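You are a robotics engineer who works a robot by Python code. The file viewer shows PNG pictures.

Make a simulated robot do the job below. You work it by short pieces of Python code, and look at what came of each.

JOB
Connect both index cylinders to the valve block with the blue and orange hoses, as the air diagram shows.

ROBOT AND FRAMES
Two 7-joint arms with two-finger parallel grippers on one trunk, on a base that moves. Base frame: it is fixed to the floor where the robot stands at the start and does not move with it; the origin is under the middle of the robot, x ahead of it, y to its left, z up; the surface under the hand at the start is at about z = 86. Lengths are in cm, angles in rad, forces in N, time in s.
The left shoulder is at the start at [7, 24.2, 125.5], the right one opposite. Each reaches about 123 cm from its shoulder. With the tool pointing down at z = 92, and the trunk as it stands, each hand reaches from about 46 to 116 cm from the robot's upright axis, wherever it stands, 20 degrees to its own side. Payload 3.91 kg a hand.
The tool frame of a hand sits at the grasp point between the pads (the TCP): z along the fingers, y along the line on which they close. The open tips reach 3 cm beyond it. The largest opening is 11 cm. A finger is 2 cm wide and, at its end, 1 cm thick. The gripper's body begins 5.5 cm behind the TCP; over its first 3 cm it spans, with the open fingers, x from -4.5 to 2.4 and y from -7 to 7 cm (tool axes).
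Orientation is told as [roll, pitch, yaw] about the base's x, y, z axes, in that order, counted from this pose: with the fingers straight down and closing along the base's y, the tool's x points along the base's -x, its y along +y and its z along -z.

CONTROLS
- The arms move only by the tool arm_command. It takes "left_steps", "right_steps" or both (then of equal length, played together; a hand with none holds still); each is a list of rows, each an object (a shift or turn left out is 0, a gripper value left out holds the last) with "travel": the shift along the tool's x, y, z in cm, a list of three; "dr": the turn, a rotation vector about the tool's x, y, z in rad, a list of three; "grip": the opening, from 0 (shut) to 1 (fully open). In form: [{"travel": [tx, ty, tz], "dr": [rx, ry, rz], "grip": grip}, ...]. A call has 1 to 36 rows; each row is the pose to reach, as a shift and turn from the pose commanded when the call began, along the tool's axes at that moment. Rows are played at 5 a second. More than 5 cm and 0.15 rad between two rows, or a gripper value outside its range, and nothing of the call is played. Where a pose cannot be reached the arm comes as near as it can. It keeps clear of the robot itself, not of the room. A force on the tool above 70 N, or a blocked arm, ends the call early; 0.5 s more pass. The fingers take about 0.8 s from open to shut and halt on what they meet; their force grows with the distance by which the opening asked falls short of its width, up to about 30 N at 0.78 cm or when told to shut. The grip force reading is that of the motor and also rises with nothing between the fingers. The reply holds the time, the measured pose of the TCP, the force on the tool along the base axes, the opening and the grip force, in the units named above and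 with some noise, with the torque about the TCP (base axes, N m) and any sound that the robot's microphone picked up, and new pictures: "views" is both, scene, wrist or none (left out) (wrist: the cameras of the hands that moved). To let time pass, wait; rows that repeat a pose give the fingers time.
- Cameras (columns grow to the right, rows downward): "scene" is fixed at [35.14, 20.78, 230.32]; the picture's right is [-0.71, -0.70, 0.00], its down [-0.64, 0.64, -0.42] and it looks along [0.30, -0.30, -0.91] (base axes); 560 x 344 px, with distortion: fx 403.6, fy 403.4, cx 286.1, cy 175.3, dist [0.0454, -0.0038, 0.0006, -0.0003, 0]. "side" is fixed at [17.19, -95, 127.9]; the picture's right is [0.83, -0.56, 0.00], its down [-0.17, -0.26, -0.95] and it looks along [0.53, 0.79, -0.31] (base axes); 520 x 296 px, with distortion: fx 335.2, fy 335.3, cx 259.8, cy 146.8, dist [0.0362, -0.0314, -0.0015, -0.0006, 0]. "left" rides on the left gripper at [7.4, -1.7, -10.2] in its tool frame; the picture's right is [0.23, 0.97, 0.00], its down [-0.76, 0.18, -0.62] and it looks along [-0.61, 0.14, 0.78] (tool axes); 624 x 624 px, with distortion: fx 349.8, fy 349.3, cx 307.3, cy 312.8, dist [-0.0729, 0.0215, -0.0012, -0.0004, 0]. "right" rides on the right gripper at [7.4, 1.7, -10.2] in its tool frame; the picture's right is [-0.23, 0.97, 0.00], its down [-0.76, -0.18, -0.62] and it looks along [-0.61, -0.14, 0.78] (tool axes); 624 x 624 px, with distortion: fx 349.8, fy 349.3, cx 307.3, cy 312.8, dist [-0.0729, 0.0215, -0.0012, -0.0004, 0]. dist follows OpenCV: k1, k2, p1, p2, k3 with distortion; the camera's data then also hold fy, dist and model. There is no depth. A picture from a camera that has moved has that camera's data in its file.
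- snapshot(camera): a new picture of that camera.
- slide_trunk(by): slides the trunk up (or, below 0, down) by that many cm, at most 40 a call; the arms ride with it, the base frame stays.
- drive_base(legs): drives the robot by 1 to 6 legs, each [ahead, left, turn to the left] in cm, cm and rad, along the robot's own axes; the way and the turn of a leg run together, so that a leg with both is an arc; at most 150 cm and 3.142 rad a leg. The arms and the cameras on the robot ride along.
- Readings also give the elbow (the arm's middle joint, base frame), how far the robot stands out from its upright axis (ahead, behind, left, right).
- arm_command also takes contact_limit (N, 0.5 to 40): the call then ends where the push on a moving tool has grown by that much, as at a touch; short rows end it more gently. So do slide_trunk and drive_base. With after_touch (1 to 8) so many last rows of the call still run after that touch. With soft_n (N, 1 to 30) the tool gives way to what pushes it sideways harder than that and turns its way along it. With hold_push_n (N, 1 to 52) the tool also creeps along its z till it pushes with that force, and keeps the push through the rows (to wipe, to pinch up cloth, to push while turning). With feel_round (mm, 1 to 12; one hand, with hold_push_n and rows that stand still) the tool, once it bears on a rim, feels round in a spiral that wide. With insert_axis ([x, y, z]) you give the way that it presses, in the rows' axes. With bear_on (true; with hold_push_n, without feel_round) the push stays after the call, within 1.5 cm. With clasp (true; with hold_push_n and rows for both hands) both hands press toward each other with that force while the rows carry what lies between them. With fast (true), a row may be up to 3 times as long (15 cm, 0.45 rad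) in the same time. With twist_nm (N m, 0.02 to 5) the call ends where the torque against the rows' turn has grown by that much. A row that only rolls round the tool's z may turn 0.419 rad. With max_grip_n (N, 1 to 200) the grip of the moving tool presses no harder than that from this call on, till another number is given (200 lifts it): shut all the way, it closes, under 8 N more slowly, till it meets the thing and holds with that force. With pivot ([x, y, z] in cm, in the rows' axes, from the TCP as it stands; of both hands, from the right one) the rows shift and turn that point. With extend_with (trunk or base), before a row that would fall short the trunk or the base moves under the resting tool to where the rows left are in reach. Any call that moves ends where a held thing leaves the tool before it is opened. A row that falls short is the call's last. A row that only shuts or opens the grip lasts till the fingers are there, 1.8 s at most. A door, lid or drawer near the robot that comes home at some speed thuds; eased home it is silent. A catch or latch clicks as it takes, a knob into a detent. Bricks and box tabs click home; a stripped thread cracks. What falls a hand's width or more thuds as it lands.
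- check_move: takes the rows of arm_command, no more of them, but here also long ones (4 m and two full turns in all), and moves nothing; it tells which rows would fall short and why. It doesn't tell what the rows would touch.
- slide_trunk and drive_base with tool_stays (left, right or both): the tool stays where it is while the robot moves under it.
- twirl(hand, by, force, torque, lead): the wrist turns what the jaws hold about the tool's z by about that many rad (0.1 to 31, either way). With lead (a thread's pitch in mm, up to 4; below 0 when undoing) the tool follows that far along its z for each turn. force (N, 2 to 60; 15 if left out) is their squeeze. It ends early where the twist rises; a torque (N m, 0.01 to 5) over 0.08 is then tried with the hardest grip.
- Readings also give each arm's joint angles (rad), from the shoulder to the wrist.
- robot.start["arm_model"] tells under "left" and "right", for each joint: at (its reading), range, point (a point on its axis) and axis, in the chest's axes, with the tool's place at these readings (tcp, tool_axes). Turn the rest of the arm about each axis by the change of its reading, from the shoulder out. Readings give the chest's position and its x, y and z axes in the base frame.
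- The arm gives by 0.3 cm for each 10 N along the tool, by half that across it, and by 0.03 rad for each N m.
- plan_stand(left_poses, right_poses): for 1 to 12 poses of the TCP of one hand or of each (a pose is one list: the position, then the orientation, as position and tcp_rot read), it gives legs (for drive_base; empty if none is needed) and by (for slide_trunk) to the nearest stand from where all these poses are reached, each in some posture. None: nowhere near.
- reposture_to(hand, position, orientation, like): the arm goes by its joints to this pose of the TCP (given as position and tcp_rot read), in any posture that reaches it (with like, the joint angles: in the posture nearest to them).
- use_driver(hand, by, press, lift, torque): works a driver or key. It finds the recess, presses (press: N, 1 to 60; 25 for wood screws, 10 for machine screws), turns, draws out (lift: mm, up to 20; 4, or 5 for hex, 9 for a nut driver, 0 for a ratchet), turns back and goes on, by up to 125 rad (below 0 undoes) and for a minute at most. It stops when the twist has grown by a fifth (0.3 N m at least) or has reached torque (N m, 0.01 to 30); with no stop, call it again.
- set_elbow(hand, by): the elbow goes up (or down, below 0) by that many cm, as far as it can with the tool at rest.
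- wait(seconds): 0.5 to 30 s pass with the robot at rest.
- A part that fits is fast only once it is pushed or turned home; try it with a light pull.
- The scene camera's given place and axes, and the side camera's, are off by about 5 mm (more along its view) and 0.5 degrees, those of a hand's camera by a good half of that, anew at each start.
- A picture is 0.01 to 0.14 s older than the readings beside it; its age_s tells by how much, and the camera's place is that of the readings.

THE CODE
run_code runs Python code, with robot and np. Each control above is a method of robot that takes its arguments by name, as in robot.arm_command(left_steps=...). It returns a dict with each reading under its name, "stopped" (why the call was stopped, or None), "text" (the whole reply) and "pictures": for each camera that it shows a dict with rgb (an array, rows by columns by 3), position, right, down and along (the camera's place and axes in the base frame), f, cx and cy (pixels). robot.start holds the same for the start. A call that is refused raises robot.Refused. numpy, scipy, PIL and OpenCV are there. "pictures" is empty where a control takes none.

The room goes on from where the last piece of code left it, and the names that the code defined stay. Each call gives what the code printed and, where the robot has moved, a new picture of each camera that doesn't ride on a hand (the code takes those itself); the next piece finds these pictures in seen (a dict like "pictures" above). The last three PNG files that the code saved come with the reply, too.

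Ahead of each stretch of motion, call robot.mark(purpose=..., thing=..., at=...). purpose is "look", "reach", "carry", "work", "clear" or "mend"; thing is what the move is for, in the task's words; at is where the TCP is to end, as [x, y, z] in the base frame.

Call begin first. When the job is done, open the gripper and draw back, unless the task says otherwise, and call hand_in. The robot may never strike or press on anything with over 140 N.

Request:
begin()

```text
The code runs in /workdir/runs/start0.
time: 0.0
left_position: [62.39, 14.81, 115.41]
left_tcp_rot: [0.0, 0.002, 0.0]
left_force: [0.4, -0.2, -0.9]
left_ft_torque: [0.03, -0.01, 0.0]
left_opening: 11.02
left_grasp_force: 0.0
left_joint angles: [1.529, 0.827, -1.318, 2.154, -1.478, 1.77, -1.808]
left_elbow: [46.46, 61.47, 124.45]
right_position: [60.15, -43.2, 124.3]
right_tcp_rot: [0.002, 0.0, 0.002]
right_force: [-0.4, -0.7, -0.2]
right_ft_torque: [0.0, -0.02, 0.03]
right_opening: 11.0
right_grasp_force: 0.1
right_joint angles: [-0.26, 2.11, 0.361, 2.098, -1.091, 1.36, -2.496]
right_elbow: [17.76, -70.04, 152.41]
trunk travel left (down, up): [-70.0, 24.0]
robot x, y, heading: [0.14, 0.13, 0.001]
stands out: [67.7, 27.0, 70.1, 80.2]
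chest position: [0.96, -0.21, 125.45]
chest axes: [[1.0, 0.0, -0.0077], [0.0, 1.0, 0.0014], [0.0077, -0.0014, 1.0]]
at 0 s; pictures: scene, side
```

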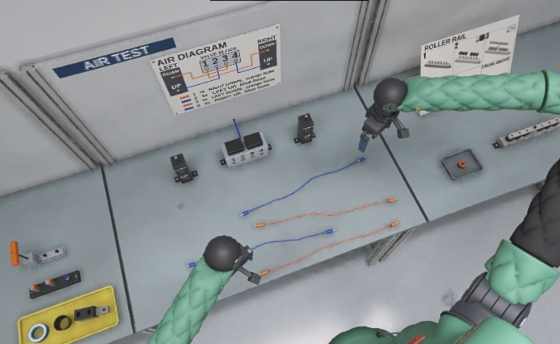

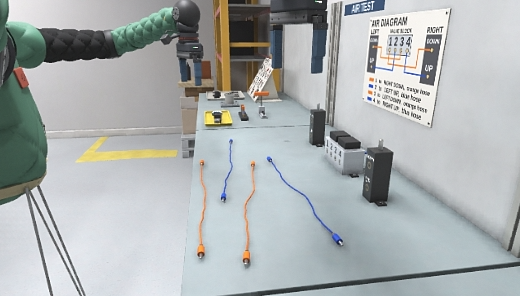

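```python
from PIL import Image
import cv2, json
print(robot.start.keys())
print({k:v for k,v in robot.start.items() if k not in ('pictures','text')})
P={}
for c in ['scene','side','left','right']:
    r=robot.snapshot(camera=c)
    P[c]=r['pictures'][c]
    print(c,{k:v for k,v in P[c].items() if k!='rgb'})
def sv(name,rgb,box=None,s=1):
    im=Image.fromarray(np.asarray(rgb).astype(np.uint8))
    if box: im=im.crop(box)
    if s!=1: im=im.resize((int(im.width*s),int(im.height*s)),Image.LANCZOS)
    im.save(name)
sv('a.png',P['scene']['rgb'],s=3)
sv('b.png',P['side']['rgb'],s=3)
sv('c.png',np.hstack([P['left']['rgb'],P['right']['rgb']]),s=1.3)
```

```text
dict_keys(['stopped', 'text', 'time', 'left_position', 'left_tcp_rot', 'left_force', 'left_ft_torque', 'left_opening', 'left_grasp_force', 'left_joint angles', 'left_elbow', 'right_position', 'right_tcp_rot', 'right_force', 'right_ft_torque', 'right_opening', 'right_grasp_force', 'right_joint angles', 'right_elbow', 'trunk travel left (down, up)', 'robot x, y, heading', 'stands out', 'chest position', 'chest axes', 'pictures', 'arm_model'])
{'stopped': None, 'time': 0.0, 'left_position': [62.39, 14.81, 115.41], 'left_tcp_rot': [0.0, 0.002, 0.0], 'left_force': [0.4, -0.2, -0.9], 'left_ft_torque': [0.03, -0.01, 0.0], 'left_opening': 11.02, 'left_grasp_force': 0.0, 'left_joint angles': [1.529, 0.827, -1.318, 2.154, -1.478, 1.77, -1.808], 'left_elbow': [46.46, 61.47, 124.45], 'right_position': [60.15, -43.2, 124.3], 'right_tcp_rot': [0.002, 0.0, 0.002], 'right_force': [-0.4, -0.7, -0.2], 'right_ft_torque': [0.0, -0.02, 0.03], 'right_opening': 11.0, 'right_grasp_force': 0.1, 'right_joint angles': [-0.26, 2.11, 0.361, 2.098, -1.091, 1.36, -2.496], 'right_elbow': [17.76, -70.04, 152.41], 'trunk travel left (down, up)': [-70.0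, 24.0], 'robot x, y, heading': [0.14, 0.13, 0.001], 'stands out': [67.7, 27.0, 70.1, 80.2], 'chest position': [0.96, -0.21, 125.45], 'chest axes': [[1.0, 0.0, -0.0077], [0.0, 1.0, 0.0014], [0.0077, -0.0014, 1.0]], 'arm_model': {'left': {'at': [1.52804, 0.82676, -1.3186, 2.15374, -1.47882, 1.76907, -1.80868], 'range': [[-1.15192, 2.96706], [-0.40143, 2.56563], [-2.56563, 2.56563], [0.03491, 2.51327], [-2.86234, 2.86234], [-2.00713, 2.00713], [-3.00197, 3.00197]], 'point': [[6.03, 15.76, 0.1], [6.03, 24.42, 0.09], [17.01, 36.36, -0.31], [45.31, 61.77, -0.41], [52.54, 47.5, 3.2], [60.32, 15.17, 10.05], [60.4, 15.17, 4.55]], 'axis': [[0.0, -1.0, 0.0014], [0.035, 0.0014, 0.9994], [-0.6769, -0.7357, 0.0247], [0.1497, -0.1704, -0.9739], [-0.229, 0.9523, -0.2018], [0.9715, 0.2366, 0.0137], [-0.0145, 0.0016, 0.9999]], 'slides': [False, False, False, False, False, False, False], 'tcp': [60.59, 15.14, -8.95], 'tool_axes': [[-0.9999, -0.0009, -0.0145], [-0.0008, 1.0, -0.0016], [0.0145, -0.0016, -0.9999]]}, 'right': {'at': [-0.26023, 2.1101, 0.36216, 2.09858, -1.09135, 1.35996, -2.4953], 'range': [[-1.15192, 2.96706], [-0.40143, 2.56563], [-2.56563, 2.56563], [0.03491, 2.51327], [-2.86234, 2.86234], [-2.00713, 2.00713], [-3.00197, 3.00197]], 'point': [[6.03, -15.42, 0.14], [6.03, -24.08, 0.15], [8.11, -37.99, 8.24], [16.61, -69.77, 27.34], [31.37, -62.77, 25.87], [57.96, -42.77, 19.12], [58.04, -42.78, 13.62]], 'axis': [[0.0, -1.0, 0.0014], [-0.9683, 0.0003, 0.2498], [0.1283, -0.8573, 0.4985], [-0.1426, 0.4815, 0.8648], [0.7833, 0.589, -0.1988], [-0.6027, 0.7979, -0.0101], [0.0145, -0.0017, -0.9999]], 'slides': [False, False, False, False, False, False, False], 'tcp': [58.23, -42.81, 0.12], 'tool_axes': [[-0.9999, -0.0006, -0.0145], [-0.0005, 1.0, -0.0017], [0.0145, -0.0017, -0.9999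]]}}}
scene {'position': array([ 35.14,  20.78, 230.32]), 'right': array([-0.71  , -0.7042,  0.    ]), 'down': array([-0.6388,  0.644 , -0.4211]), 'along': array([ 0.2965, -0.2989, -0.907 ]), 'f': 403.6, 'cx': 286.1, 'cy': 175.3, 'fy': 403.4, 'dist': array([ 0.0454, -0.0038,  0.0006, -0.0003,  0.    ]), 'model': 'radial', 'age_s': 0.123}
side {'position': array([ 17.19, -95.  , 127.9 ]), 'right': array([ 0.8299, -0.5579,  0.    ]), 'down': array([-0.1726, -0.2568, -0.9509]), 'along': array([ 0.5305,  0.7892, -0.3094]), 'f': 335.2, 'cx': 259.8, 'cy': 146.8, 'fy': 335.3, 'dist': array([ 0.0362, -0.0314, -0.0015, -0.0006,  0.    ]), 'model': 'radial', 'age_s': 0.098}
left {'position': array([ 55.03,  13.05, 125.78]), 'right': array([-0.2279,  0.9736,  0.002 ]), 'down': array([0.7625, 0.1771, 0.6224]), 'along': array([ 0.6056,  0.1434, -0.7828]), 'f': 349.8, 'cx': 307.3, 'cy': 312.8, 'fy': 349.3, 'dist': array([-0.0729,  0.0215, -0.0012, -0.0004,  0.    ]), 'model': 'radial', 'age_s': 0.112}
right {'position': array([ 52.84, -41.34, 134.59]), 'right': array([0.227 , 0.9739, 0.0015]), 'down': array([ 0.7622, -0.1786,  0.6222]), 'along': array([ 0.6063, -0.1402, -0.7827]), 'f': 349.8, 'cx': 307.3, 'cy': 312.8, 'fy': 349.3, 'dist': array([-0.0729,  0.0215, -0.0012, -0.0004,  0.    ]), 'model': 'radial', 'age_s': 0.097}
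at 0 s; pictures: a.png, b.png, c.png
```

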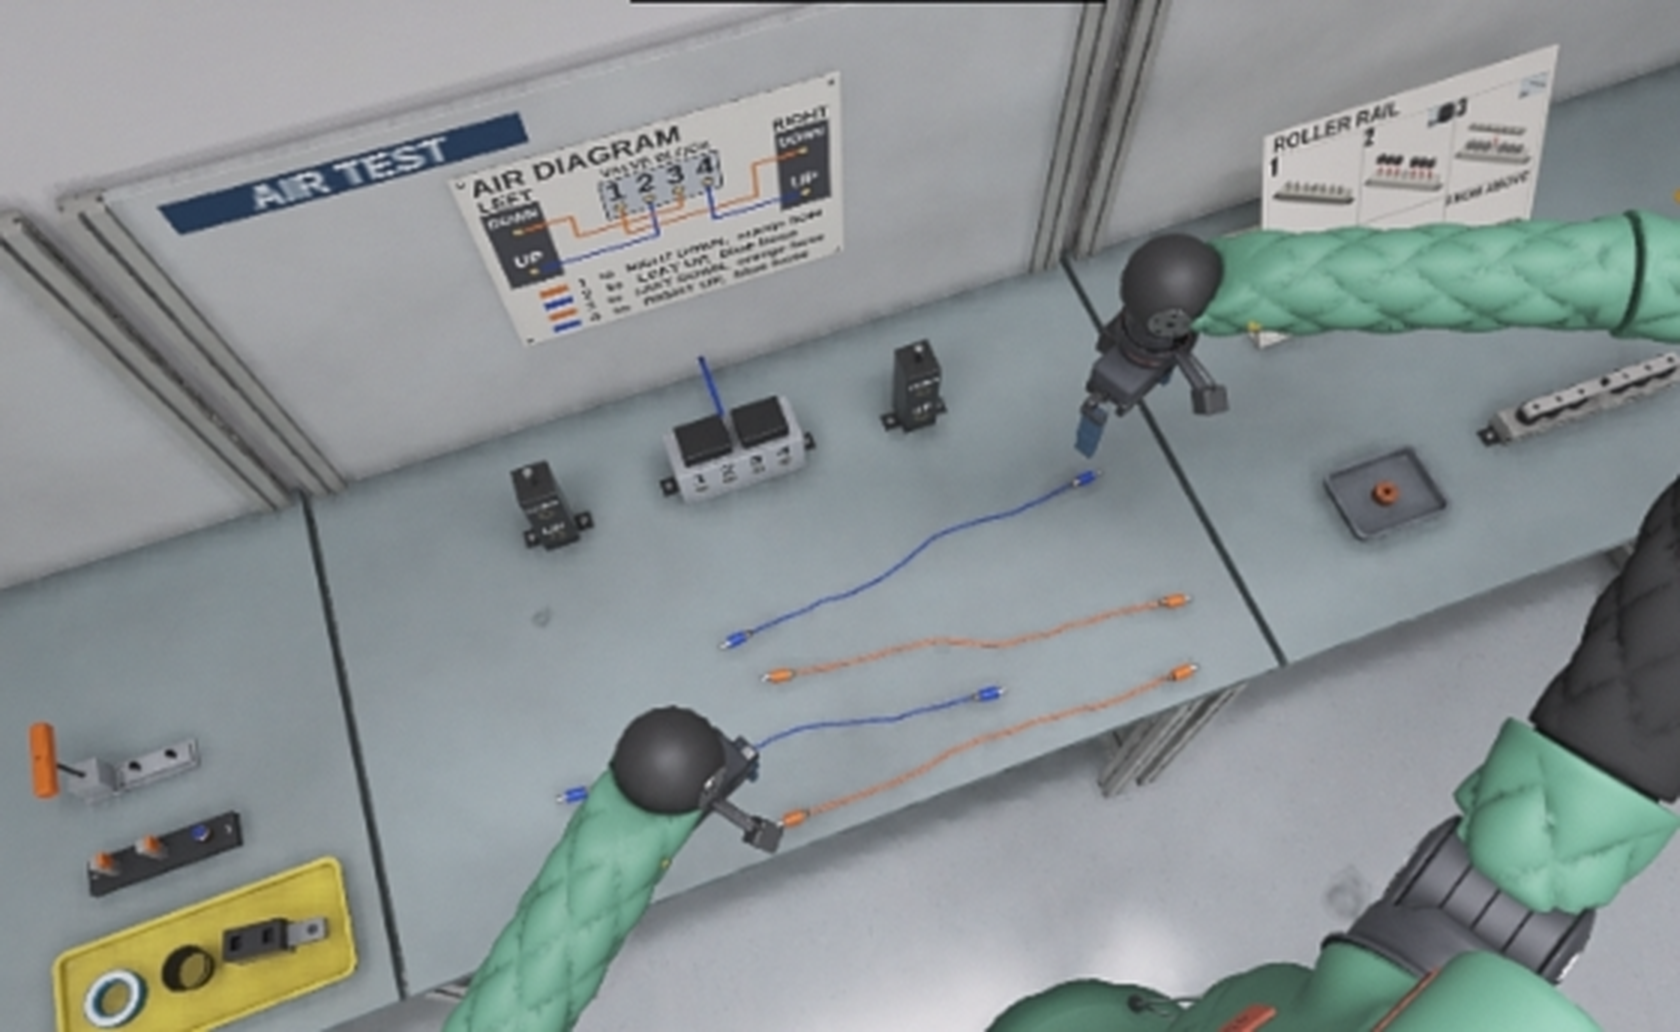

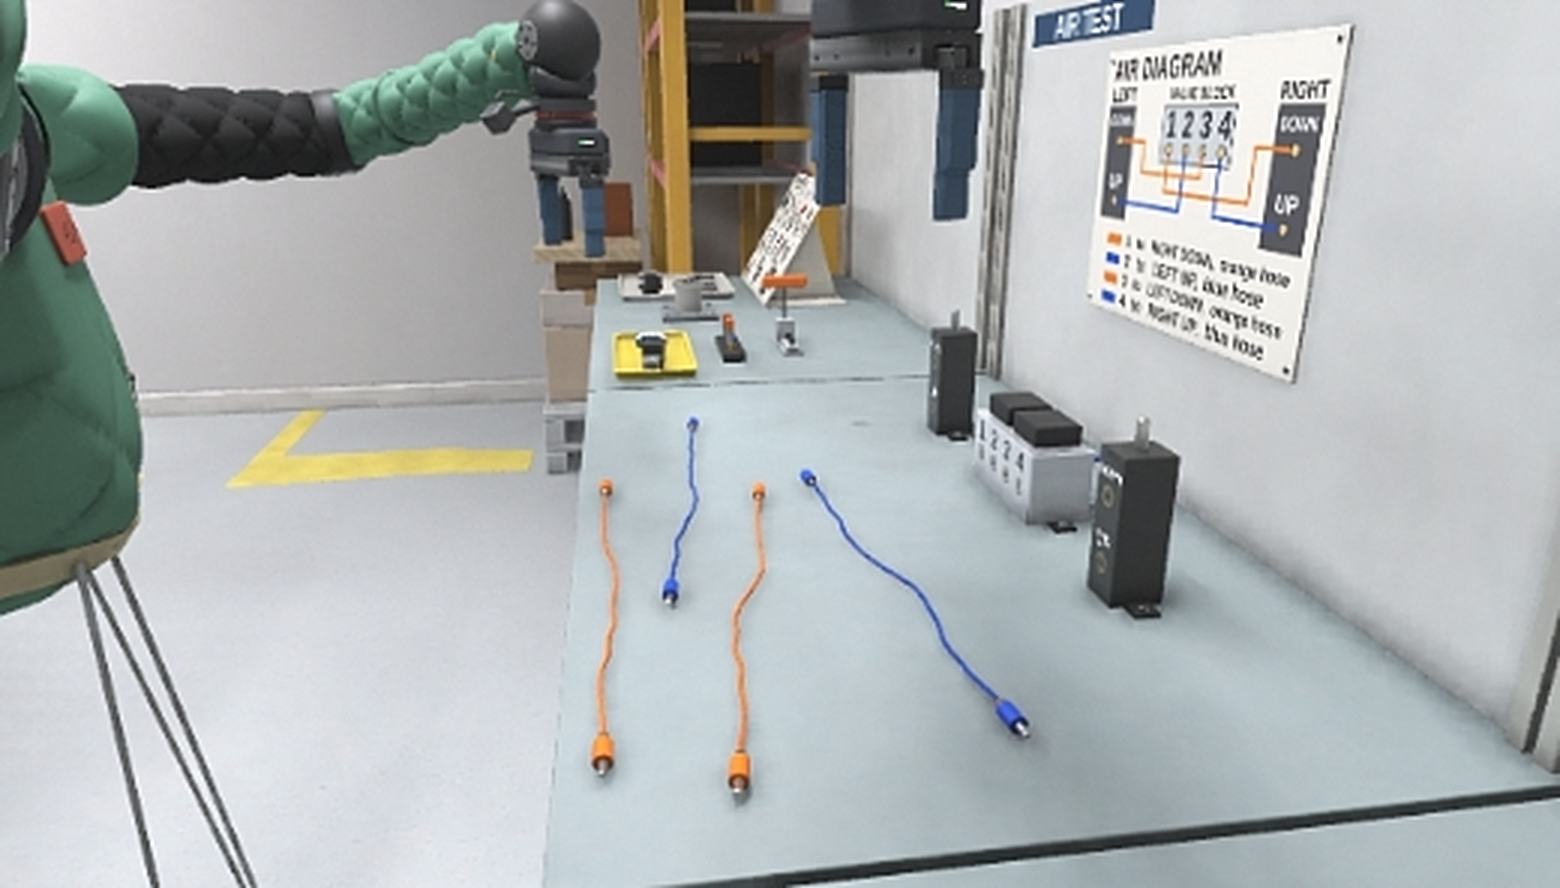

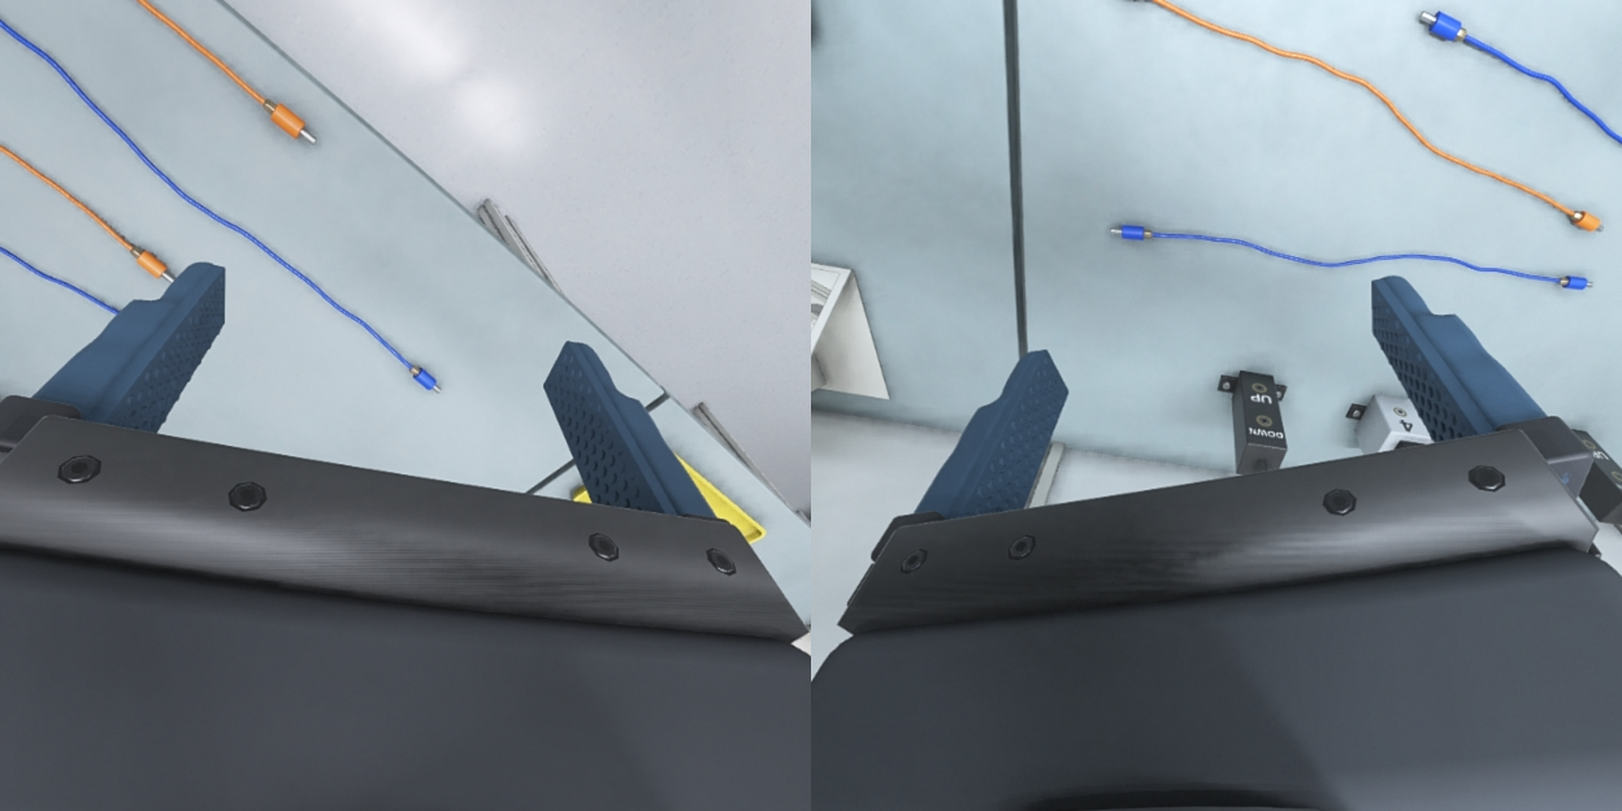

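```python
def snap(c,n=6):
    ims=[];pos=[]
    for i in range(n):
        p=robot.snapshot(camera=c)['pictures'][c]
        ims.append(np.asarray(p['rgb']).astype(float))
        pos.append(np.array([p['position'],p['right'],p['down'],p['along']]))
    p=dict(p); p['rgb']=np.mean(ims,0)
    m=np.mean(pos,0)
    p['position'],p['right'],p['down'],p['along']=m
    return p
for c in ['scene','side','left','right']:
    P[c]=snap(c,8)
P0=dict(P)
sv('a.png',P['side']['rgb'],(350,0,460,135),s=9)
sv('b.png',P['scene']['rgb'],(140,15,340,195),s=7)
sv('c.png',P['side']['rgb'],(295,95,415,215),s=10)
```

```text
at 0 s; pictures: a.png, b.png, c.png
```

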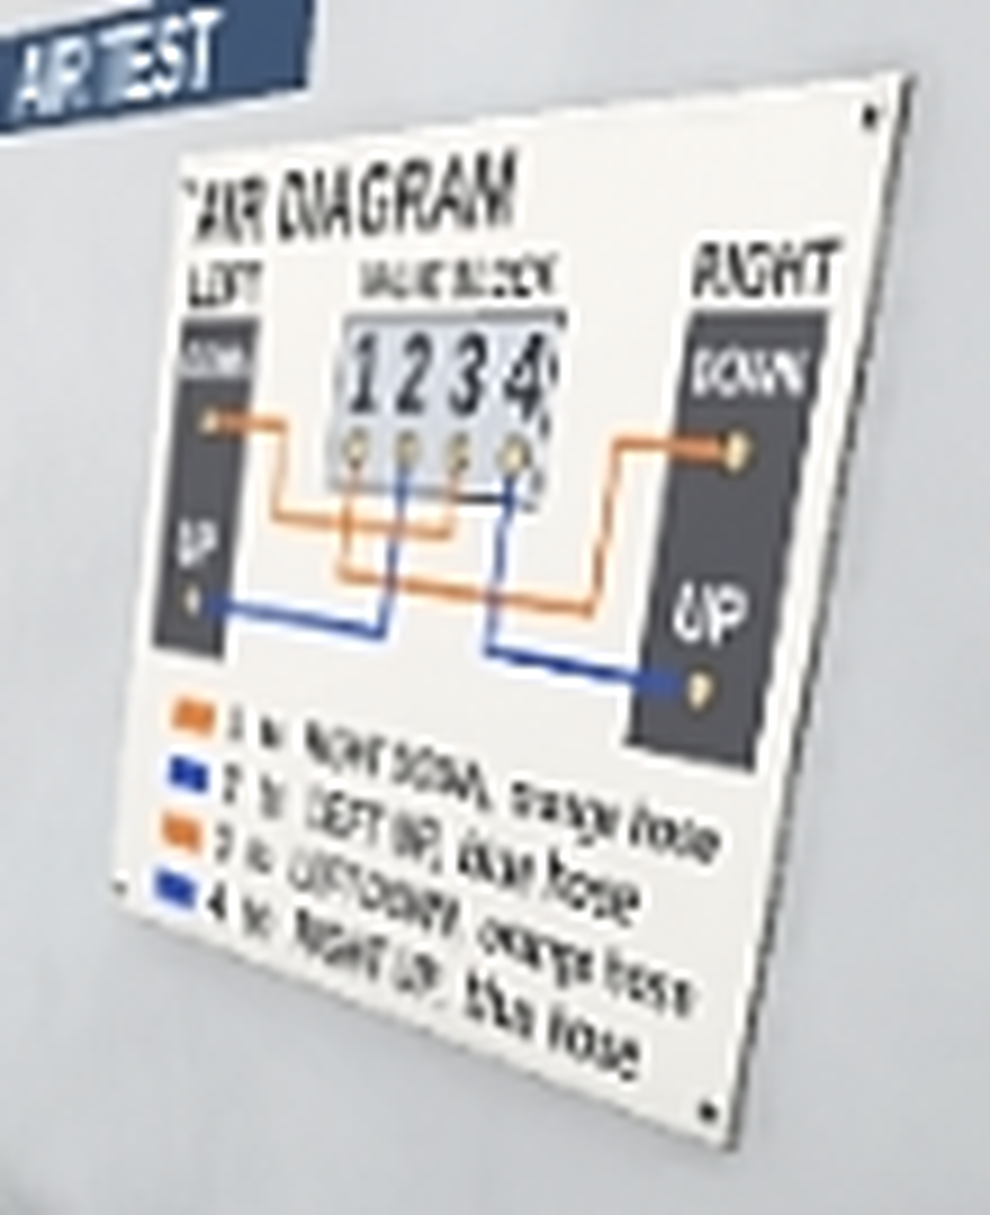

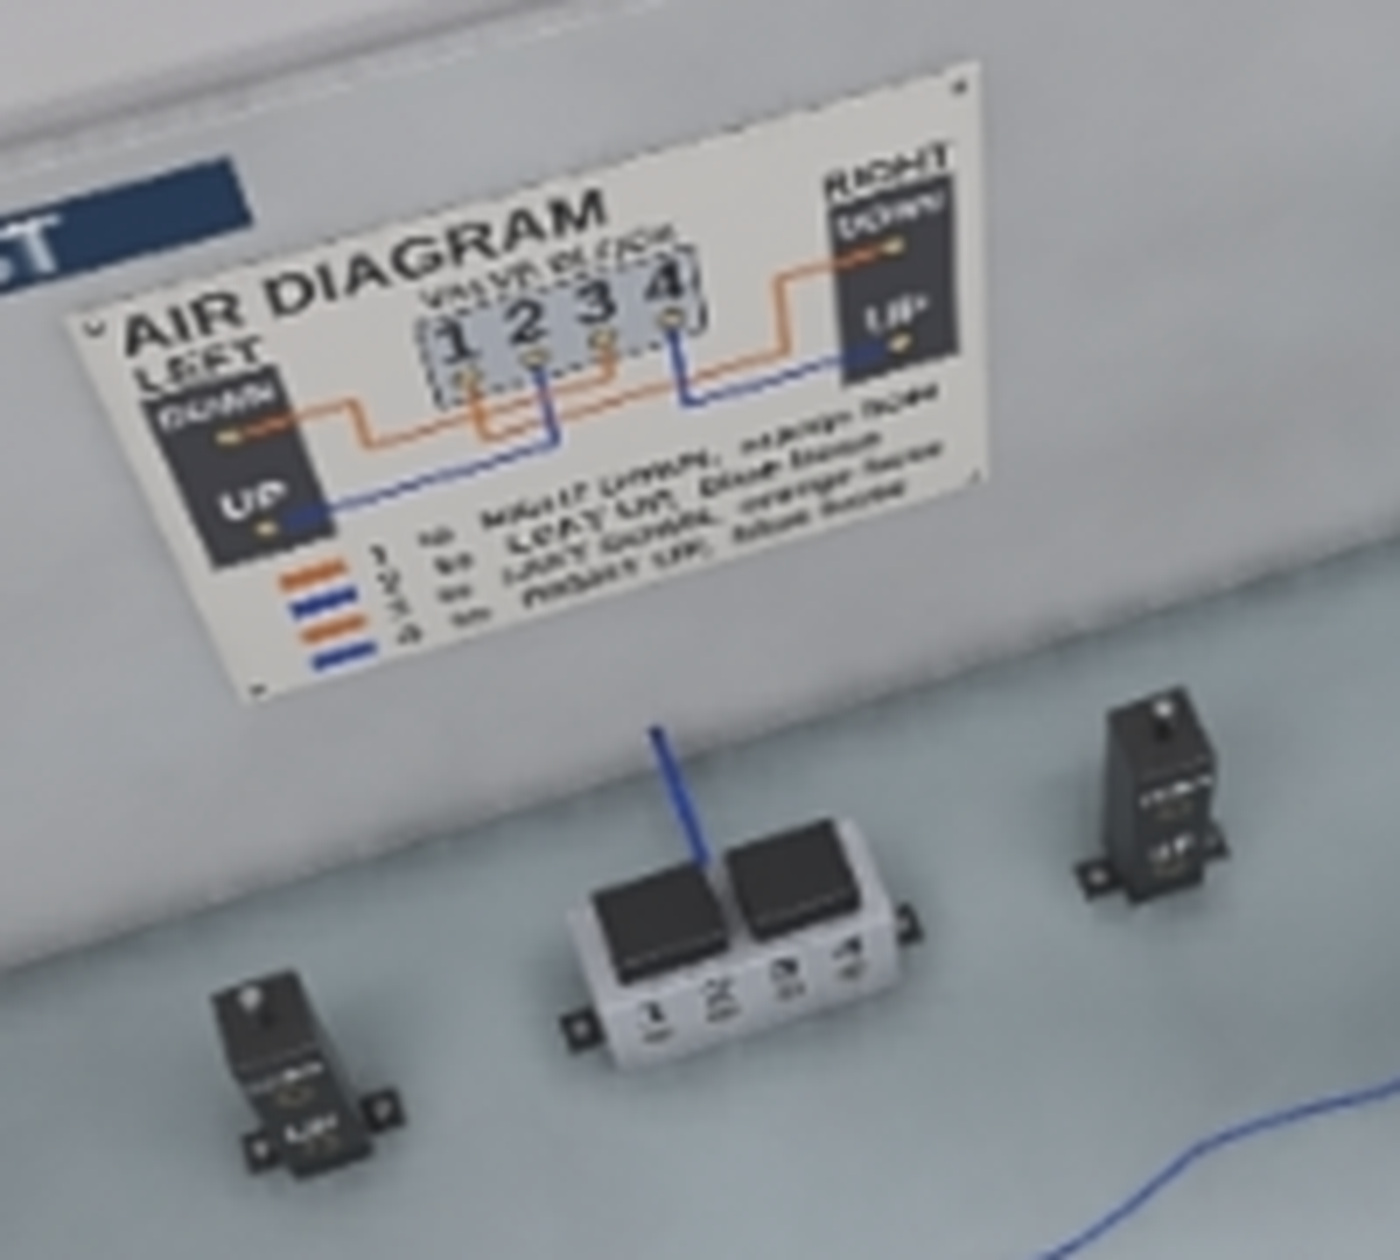

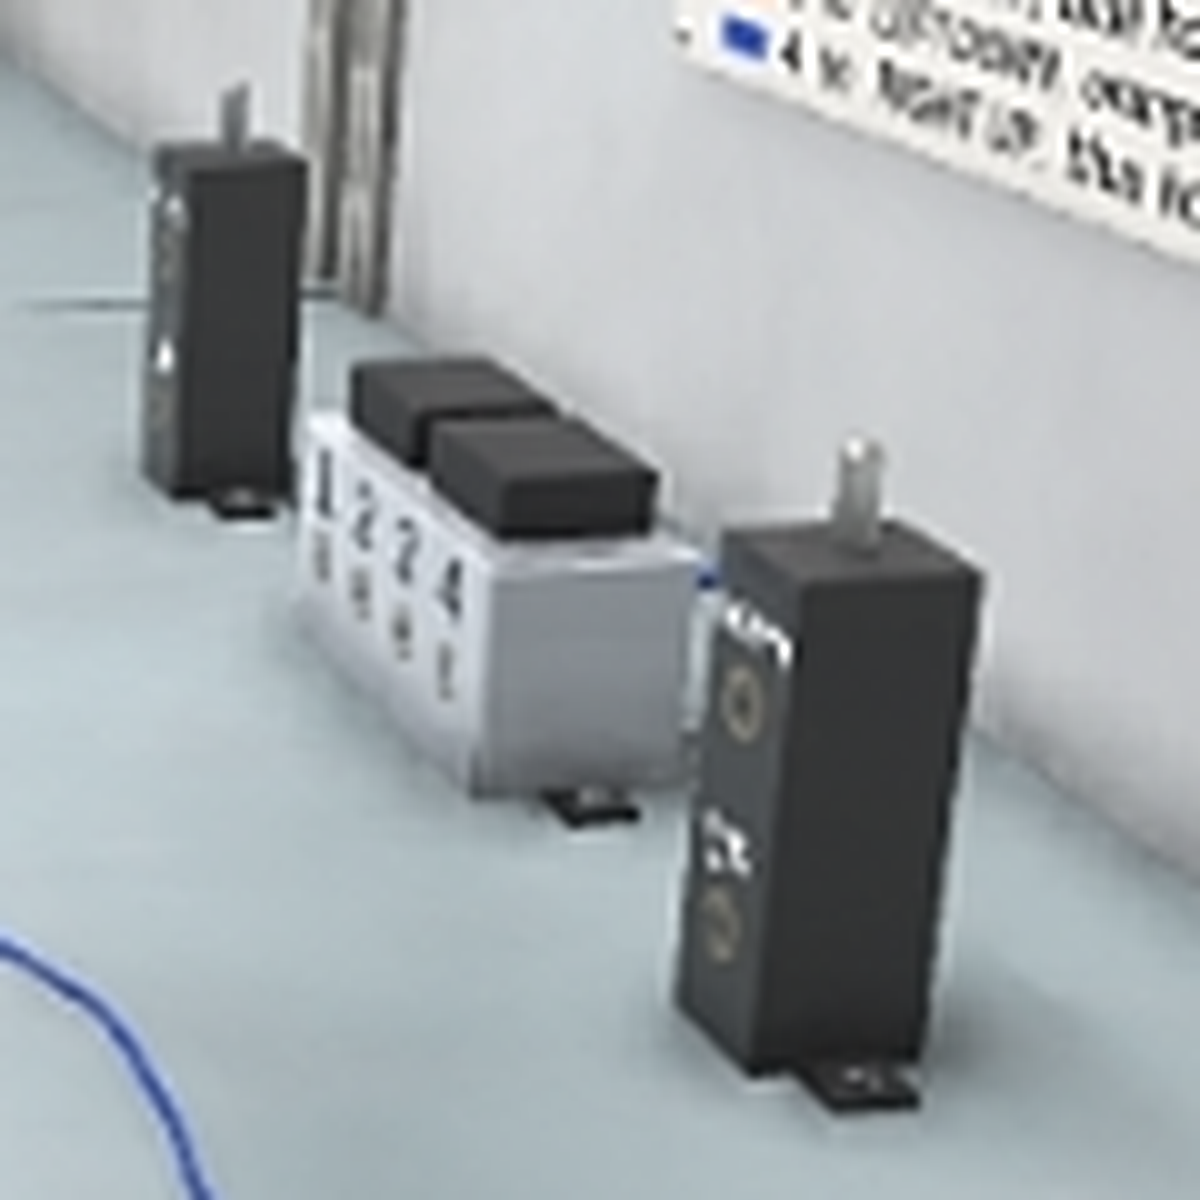

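```python
def KD(p):
    K=np.array([[p['f'],0,p['cx']],[0,p['fy'],p['cy']],[0,0,1.]]);return K,np.array(p['dist'],float)
def Rc(p): return np.array([p['right'],p['down'],p['along']]).T
def ray(p,uv):
    K,D=KD(p)
    x=cv2.undistortPointsIter(np.array([[uv]],float),K,D,None,None,(3,50,1e-9))[0,0]
    d=Rc(p)@np.array([x[0],x[1],1]);return np.array(p['position'],float),d/np.linalg.norm(d)
def proj(p,X):
    K,D=KD(p);X=np.atleast_2d(X).astype(float)
    Xc=(X-p['position'])@Rc(p)
    return cv2.projectPoints(Xc,np.zeros(3),np.zeros(3),K,D)[0].reshape(-1,2)
def onz(p,uv,z):
    o,d=ray(p,uv);return o+d*(z-o[2])/d[2]
def tri(*obs):
    A=np.zeros((3,3));b=np.zeros(3)
    for p,uv in obs:
        o,d=ray(p,uv);M=np.eye(3)-np.outer(d,d);A+=M;b+=M@o
    X=np.linalg.solve(A,b)
    return X,[np.round(proj(p,X)[0]-uv,1) for p,uv in obs]
np.set_printoptions(precision=2,suppress=True,linewidth=160)
def un(x,y,box,s): return (box[0]+(x+.5)/s-.5,box[1]+(y+.5)/s-.5)
S,D_,L,R=P0['scene'],P0['side'],P0['left'],P0['right']
sb=lambda x,y:un(x,y,(140,15),7); sd=lambda x,y:un(x,y,(295,95),10)
for n,a,b in [('1',(655,1035),(322,558)),('2',(722,1014),(360,595)),('3',(788,992),(402,635)),('4',(853,971),(446,672)),
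   ('RD',(1177,808),(742,703)),('RU',(1172,866),(720,925)),('LD',(293,1096),(168,262)),('LU',(322,1147),(160,412)),('Rrod',(1163,709),(862,445)),('Lrod',(251,997),(236,88))]:
    print(n,*tri((S,sb(*a)),(D_,sd(*b))))
s3=lambda x,y:un(x,y,(0,0),3)
for n,a,b in [('B1 L',(736,639),(808,477)),('B1 R',(1085,479),(1011,716)),('O1 L',(779,676),(758,491)),('O1 R',(1173,601),(738,769)),
   ('B2 L',(574,796),(692,423)),('B2 R',(989,693),(671,589)),('O2 L',(793,819),(605,488)),('O2 R',(1183,672),(602,750))]:
    print(n,*tri((S,s3(*a)),(D_,s3(*b))))
sv('a.png',L['rgb'],(80,50,360,320),s=5)
sv('b.png',R['rgb'],(300,260,520,400),s=7)
sv('c.png',R['rgb'],(200,0,624,260),s=4)
```

```text
1 [ 99.54 -14.9   89.99] [array([-0., -0.]), array([-0.1,  0. ])]
2 [ 97.87 -18.41  89.95] [array([-0., -0.]), array([-0.,  0.])]
3 [ 96.28 -21.95  89.89] [array([-0.,  0.]), array([ 0., -0.])]
4 [ 94.63 -25.42  90.  ] [array([-0., -0.]), array([-0.,  0.])]
RD [ 86.55 -42.89  96.31] [array([0. , 0.2]), array([ 0.3, -0.1])]
RU [ 86.55 -42.93  89.98] [array([0. , 0.1]), array([ 0.2, -0.1])]
LD [107.52   2.39  96.16] [array([-0. , -0.1]), array([-0.1,  0.1])]
LU [107.41   2.36  89.91] [array([-0.1, -0.2]), array([-0.2,  0.1])]
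Rrod [ 88.85 -43.75 103.07] [array([-0. , -0.3]), array([-0.4,  0.2])]
Lrod [109.62   1.3  103.12] [array([-0.1, -0.2]), array([-0.2,  0.1])]
B1 L [81.92 -4.56 87.33] [array([0. , 0.1]), array([ 0., -0.])]
B1 R [ 65.62 -52.48  87.05] [array([0. , 0.1]), array([ 0.1, -0.1])]
O1 L [74.64 -5.02 87.27] [array([0. , 0.1]), array([ 0.1, -0. ])]
O1 R [ 46.36 -46.93  87.12] [array([0.2, 0.4]), array([ 0.8, -0.3])]
B2 L [81.13 22.   87.36] [array([-0., -0.]), array([-0.,  0.])]
B2 R [ 54.79 -21.58  87.33] [array([0.1, 0.2]), array([ 0.3, -0.1])]
O2 L [60.85  5.82 87.16] [array([0.1, 0.2]), array([ 0.2, -0.1])]
O2 R [ 39.67 -40.35  87.35] [array([0.2, 0.3]), array([ 0.6, -0.2])]
at 0 s; pictures: a.png, b.png, c.png
```

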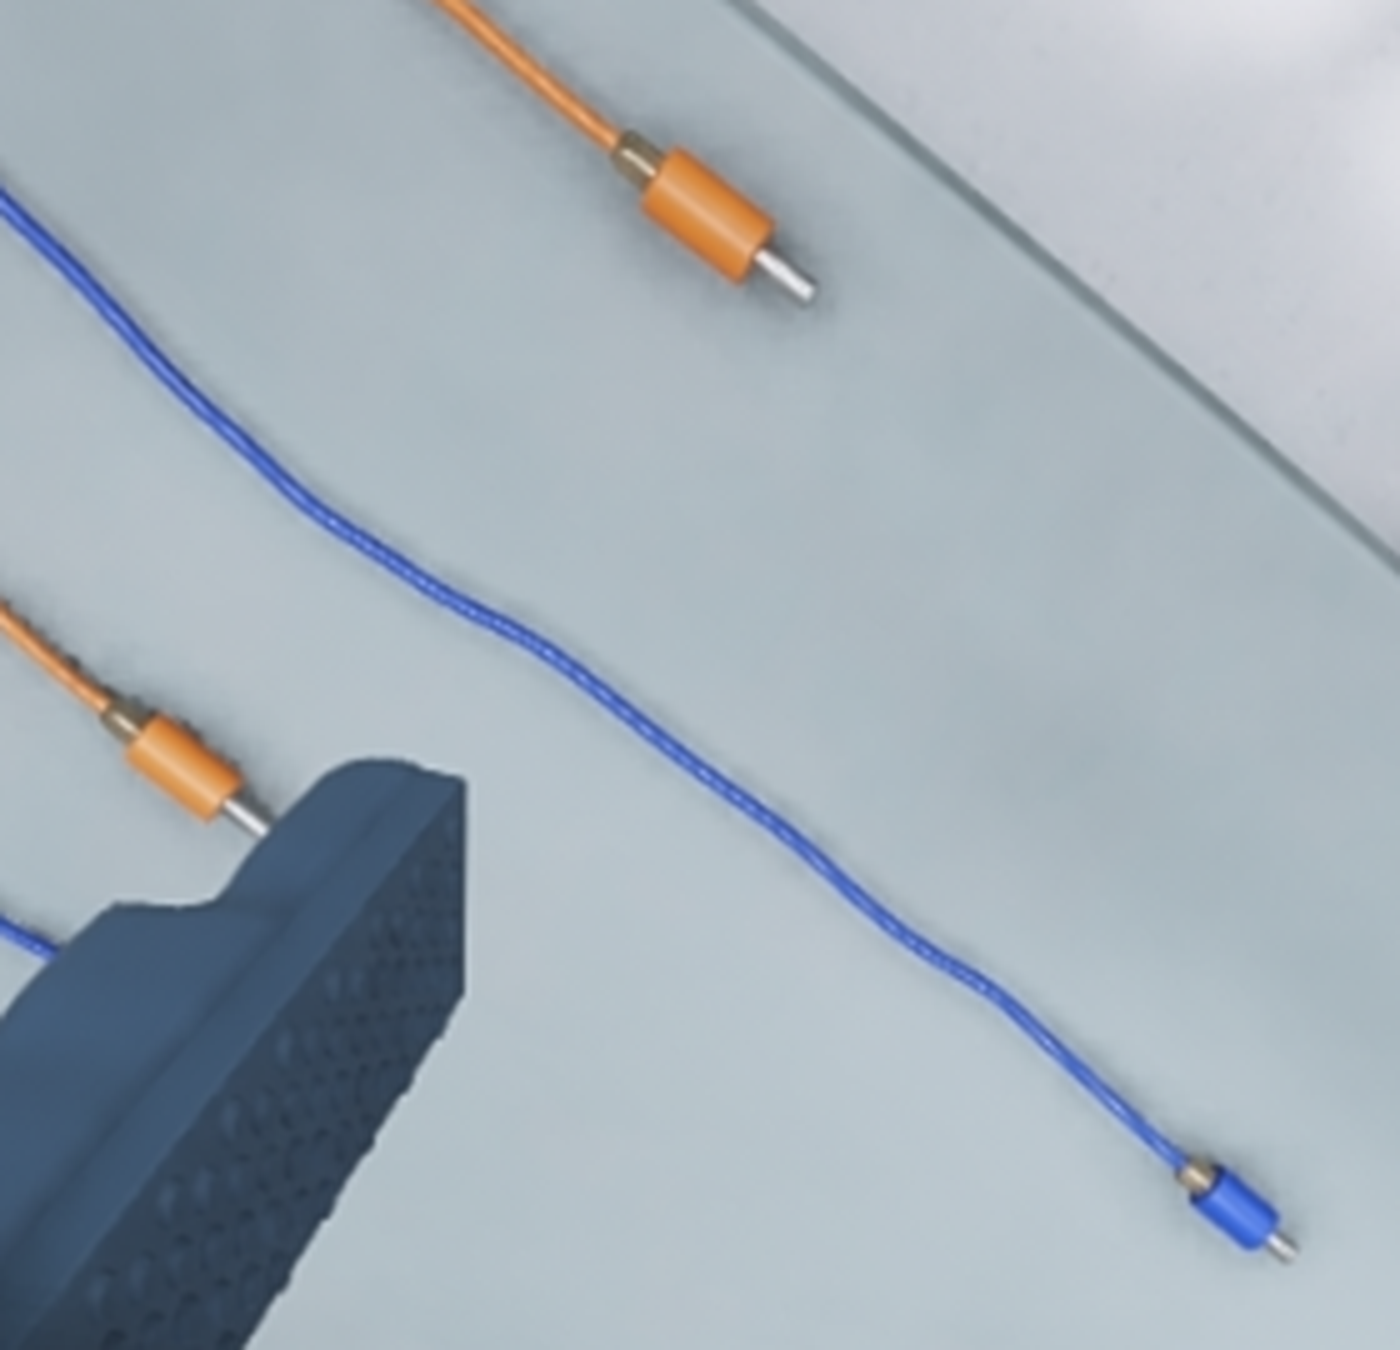

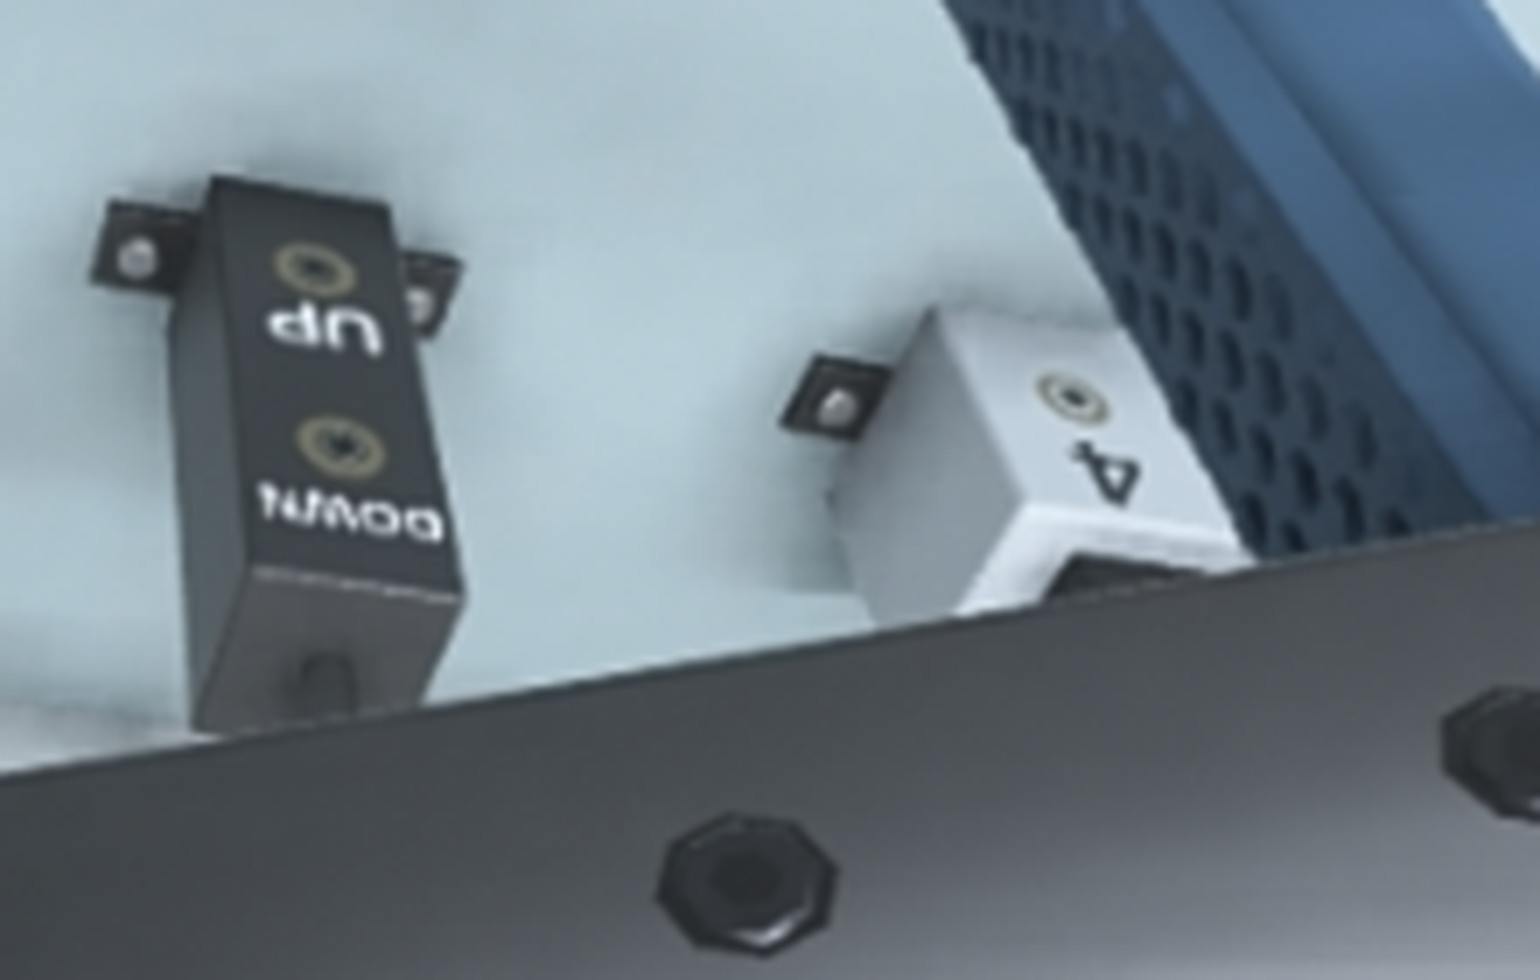

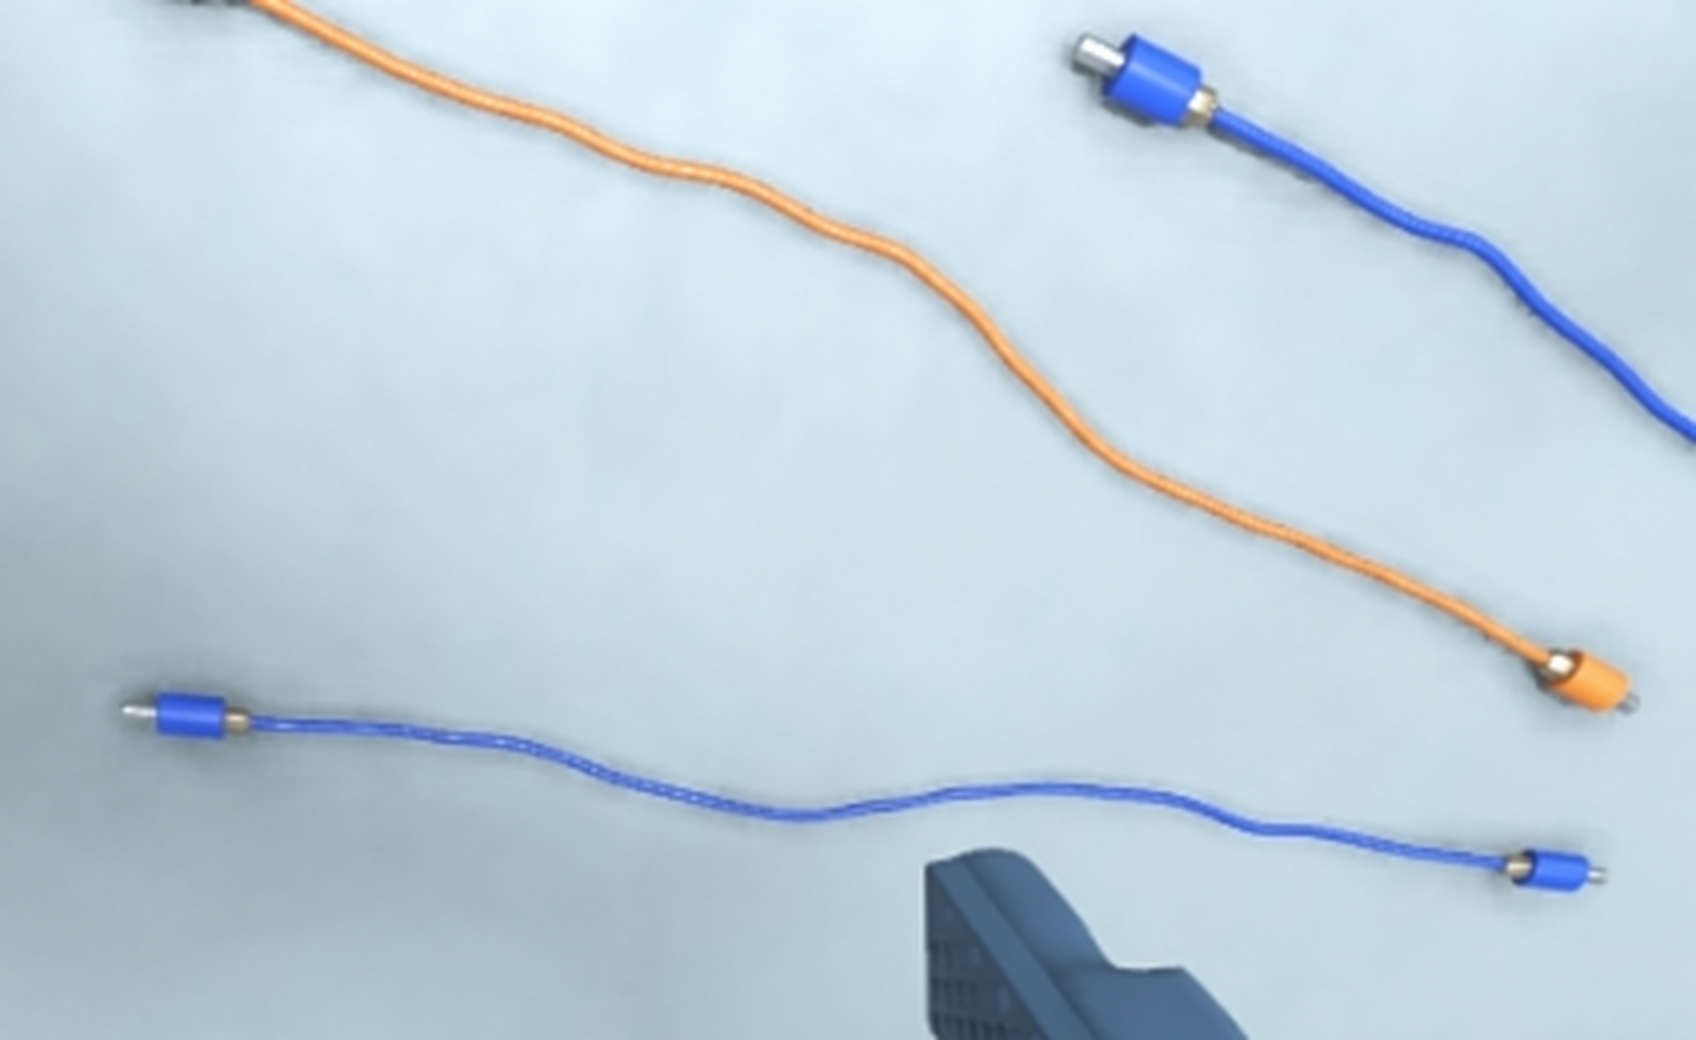

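```python
from scipy.spatial.transform import Rotation as Rot, Slerp
from scipy.optimize import least_squares
lb=lambda x,y:un(x,y,(80,50),5)
z=87.15
pts={'ferr':(622,145),'back':(662,176),'front':(756,254),'tip':(812,295),'e1':(679,146),'e2':(641,205),'e3':(775,224),'e4':(737,285)}
Q={k:onz(L,lb(*v),z) for k,v in pts.items()}
for k in Q: print(k,Q[k])
nr=np.linalg.norm
print('ferr',nr(Q['ferr']-Q['back']),'body',nr(Q['front']-Q['back']),'pin',nr(Q['tip']-Q['front']),'dia',nr(Q['e1']-Q['e2']),nr(Q['e3']-Q['e4']))
rb=lambda x,y:un(x,y,(200,0),4)
pts={'ferr':(249,721),'back':(225,718),'front':(157,713),'tip':(123,710)}
Q={k:onz(R,rb(*v),z) for k,v in pts.items()}
for k in Q: print(k,Q[k])
print('ferr',nr(Q['ferr']-Q['back']),'body',nr(Q['front']-Q['back']),'pin',nr(Q['tip']-Q['front']))
print('B1L',onz(R,rb(1552,871),z),onz(R,rb(1512,866),z),onz(R,rb(1604,876),z))
R0=np.diag([-1.,1,-1])
def Rtool(rpy): return Rot.from_euler('xyz',rpy).as_matrix()@R0
def Ryt(yaw,tilt): return Rot.from_euler('z',yaw).as_matrix()@Rot.from_euler('y',-tilt).as_matrix()@R0
def rpy_of(Rm): return Rot.from_matrix(Rm@R0.T).as_euler('xyz')
TH=np.radians(25); YB=np.radians(-25)
U=np.array([np.cos(YB),np.sin(YB),0]);V=np.array([-np.sin(YB),np.cos(YB),0]);Z=np.array([0,0,1.])
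print(Ryt(0,TH))
cur={h:(np.array(robot.start[h+'_position']),Rtool(robot.start[h+'_tcp_rot'])) for h in ('left','right')}
def row(h,p,Rm,g=None):
    p0,Rr=cur[h]
    d={'travel':[float(x) for x in Rr.T@(np.array(p)-p0)],'dr':[float(x) for x in Rot.from_matrix(Rr.T@Rm).as_rotvec()]}
    if g is not None: d['grip']=float(g)
    return d
def tcp_for(c,yaw,tilt=TH):
    Rm=Ryt(yaw,tilt); return np.array(c)-np.array([0,0,.28])-3*Rm[:,2],Rm
ports={'1':[99.54,-14.9,89.99],'2':[97.87,-18.41,89.95],'3':[96.28,-21.95,89.89],'4':[94.63,-25.42,90.],'RD':[86.55,-42.89,96.31],'RU':[86.55,-42.93,89.98],'LD':[107.52,2.39,96.16],'LU':[107.41,2.36,89.91]}
ports={k:np.array(v) for k,v in ports.items()}
plug={'B1L':([81.92,-4.56,87.2],70),'B1R':([65.62,-52.48,87.2],-108),'O1L':([74.64,-5.02,87.2],56),'O1R':([46.36,-46.93,87.2],-122),
'B2L':([81.13,22.,87.2],58),'B2R':([54.79,-21.58,87.2],-121),'O2L':([60.85,5.82,87.2],62),'O2R':([39.67,-40.35,87.2],-115)}
jobs=[('B1','4','RU'),('B2','LU','2'),('O1','1','RD'),('O2','LD','3')]
for hs,pl,pr in jobs:
    ls=[];rs=[]
    for h,e,pt,st in (('left','L',pl,ls),('right','R',pr,rs)):
        c,y=plug[hs+e]
        p,Rm=tcp_for(c,np.radians(y)); st+= [row(h,p+6*Z,Rm),row(h,p,Rm),row(h,p+8*Z,Rm)]
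        p,Rm=tcp_for(ports[pt]-1.2*U,YB); st+=[row(h,p-5*U+2*Z,Rm),row(h,p,Rm)]
    r=robot.check_move(left_steps=ls,right_steps=rs); print(hs,r['text'])
print(r.keys())
```

```text
ferr [59.71  4.26 87.15]
back [60.06  5.04 87.15]
front [61.    6.93 87.15]
tip [61.48  8.08 87.15]
e1 [59.5   5.32 87.15]
e2 [60.63  4.68 87.15]
e3 [60.41  7.23 87.15]
e4 [61.62  6.63 87.15]
ferr 0.8549750289321036 body 2.109857514320399 pin 1.2470092494203313 dia 1.3000028147890799 1.3565280275420581
ferr [ 66.   -50.59  87.15]
back [ 65.72 -51.34  87.15]
front [ 65.02 -53.51  87.15]
tip [ 64.66 -54.58  87.15]
ferr 0.8044079274402736 body 2.272848460845838 pin 1.1347123077944834
B1L [81.52 -5.35 87.15] [80.99 -6.92 87.15] [82.16 -3.3  87.15]
[[-0.91  0.    0.42]
 [ 0.    1.    0.  ]
 [-0.42  0.   -0.91]]
B1 every row is in reach
B2 right hand would fall short: row 2, 4, 5 (row 2: joint 1, 2 at its end (1 is at the shoulder); short by 3.1 cm and 0.0 rad; another posture of the arm reaches the last pose; with extend_with the robot looks for a place from which the rows are in reach)
O1 every row is in reach
O2 right hand would fall short: row 1, 3, 4, 5 (row 1: joint 4 at its end (1 is at the shoulder); short by 1.8 cm and 0.105 rad; another posture of the arm reaches the last pose; with extend_with the robot looks for a place from which the rows are in reach)
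dict_keys(['stopped', 'text', 'right hand would fall short', 'pictures'])
at 0 s; pictures: scene, side
```

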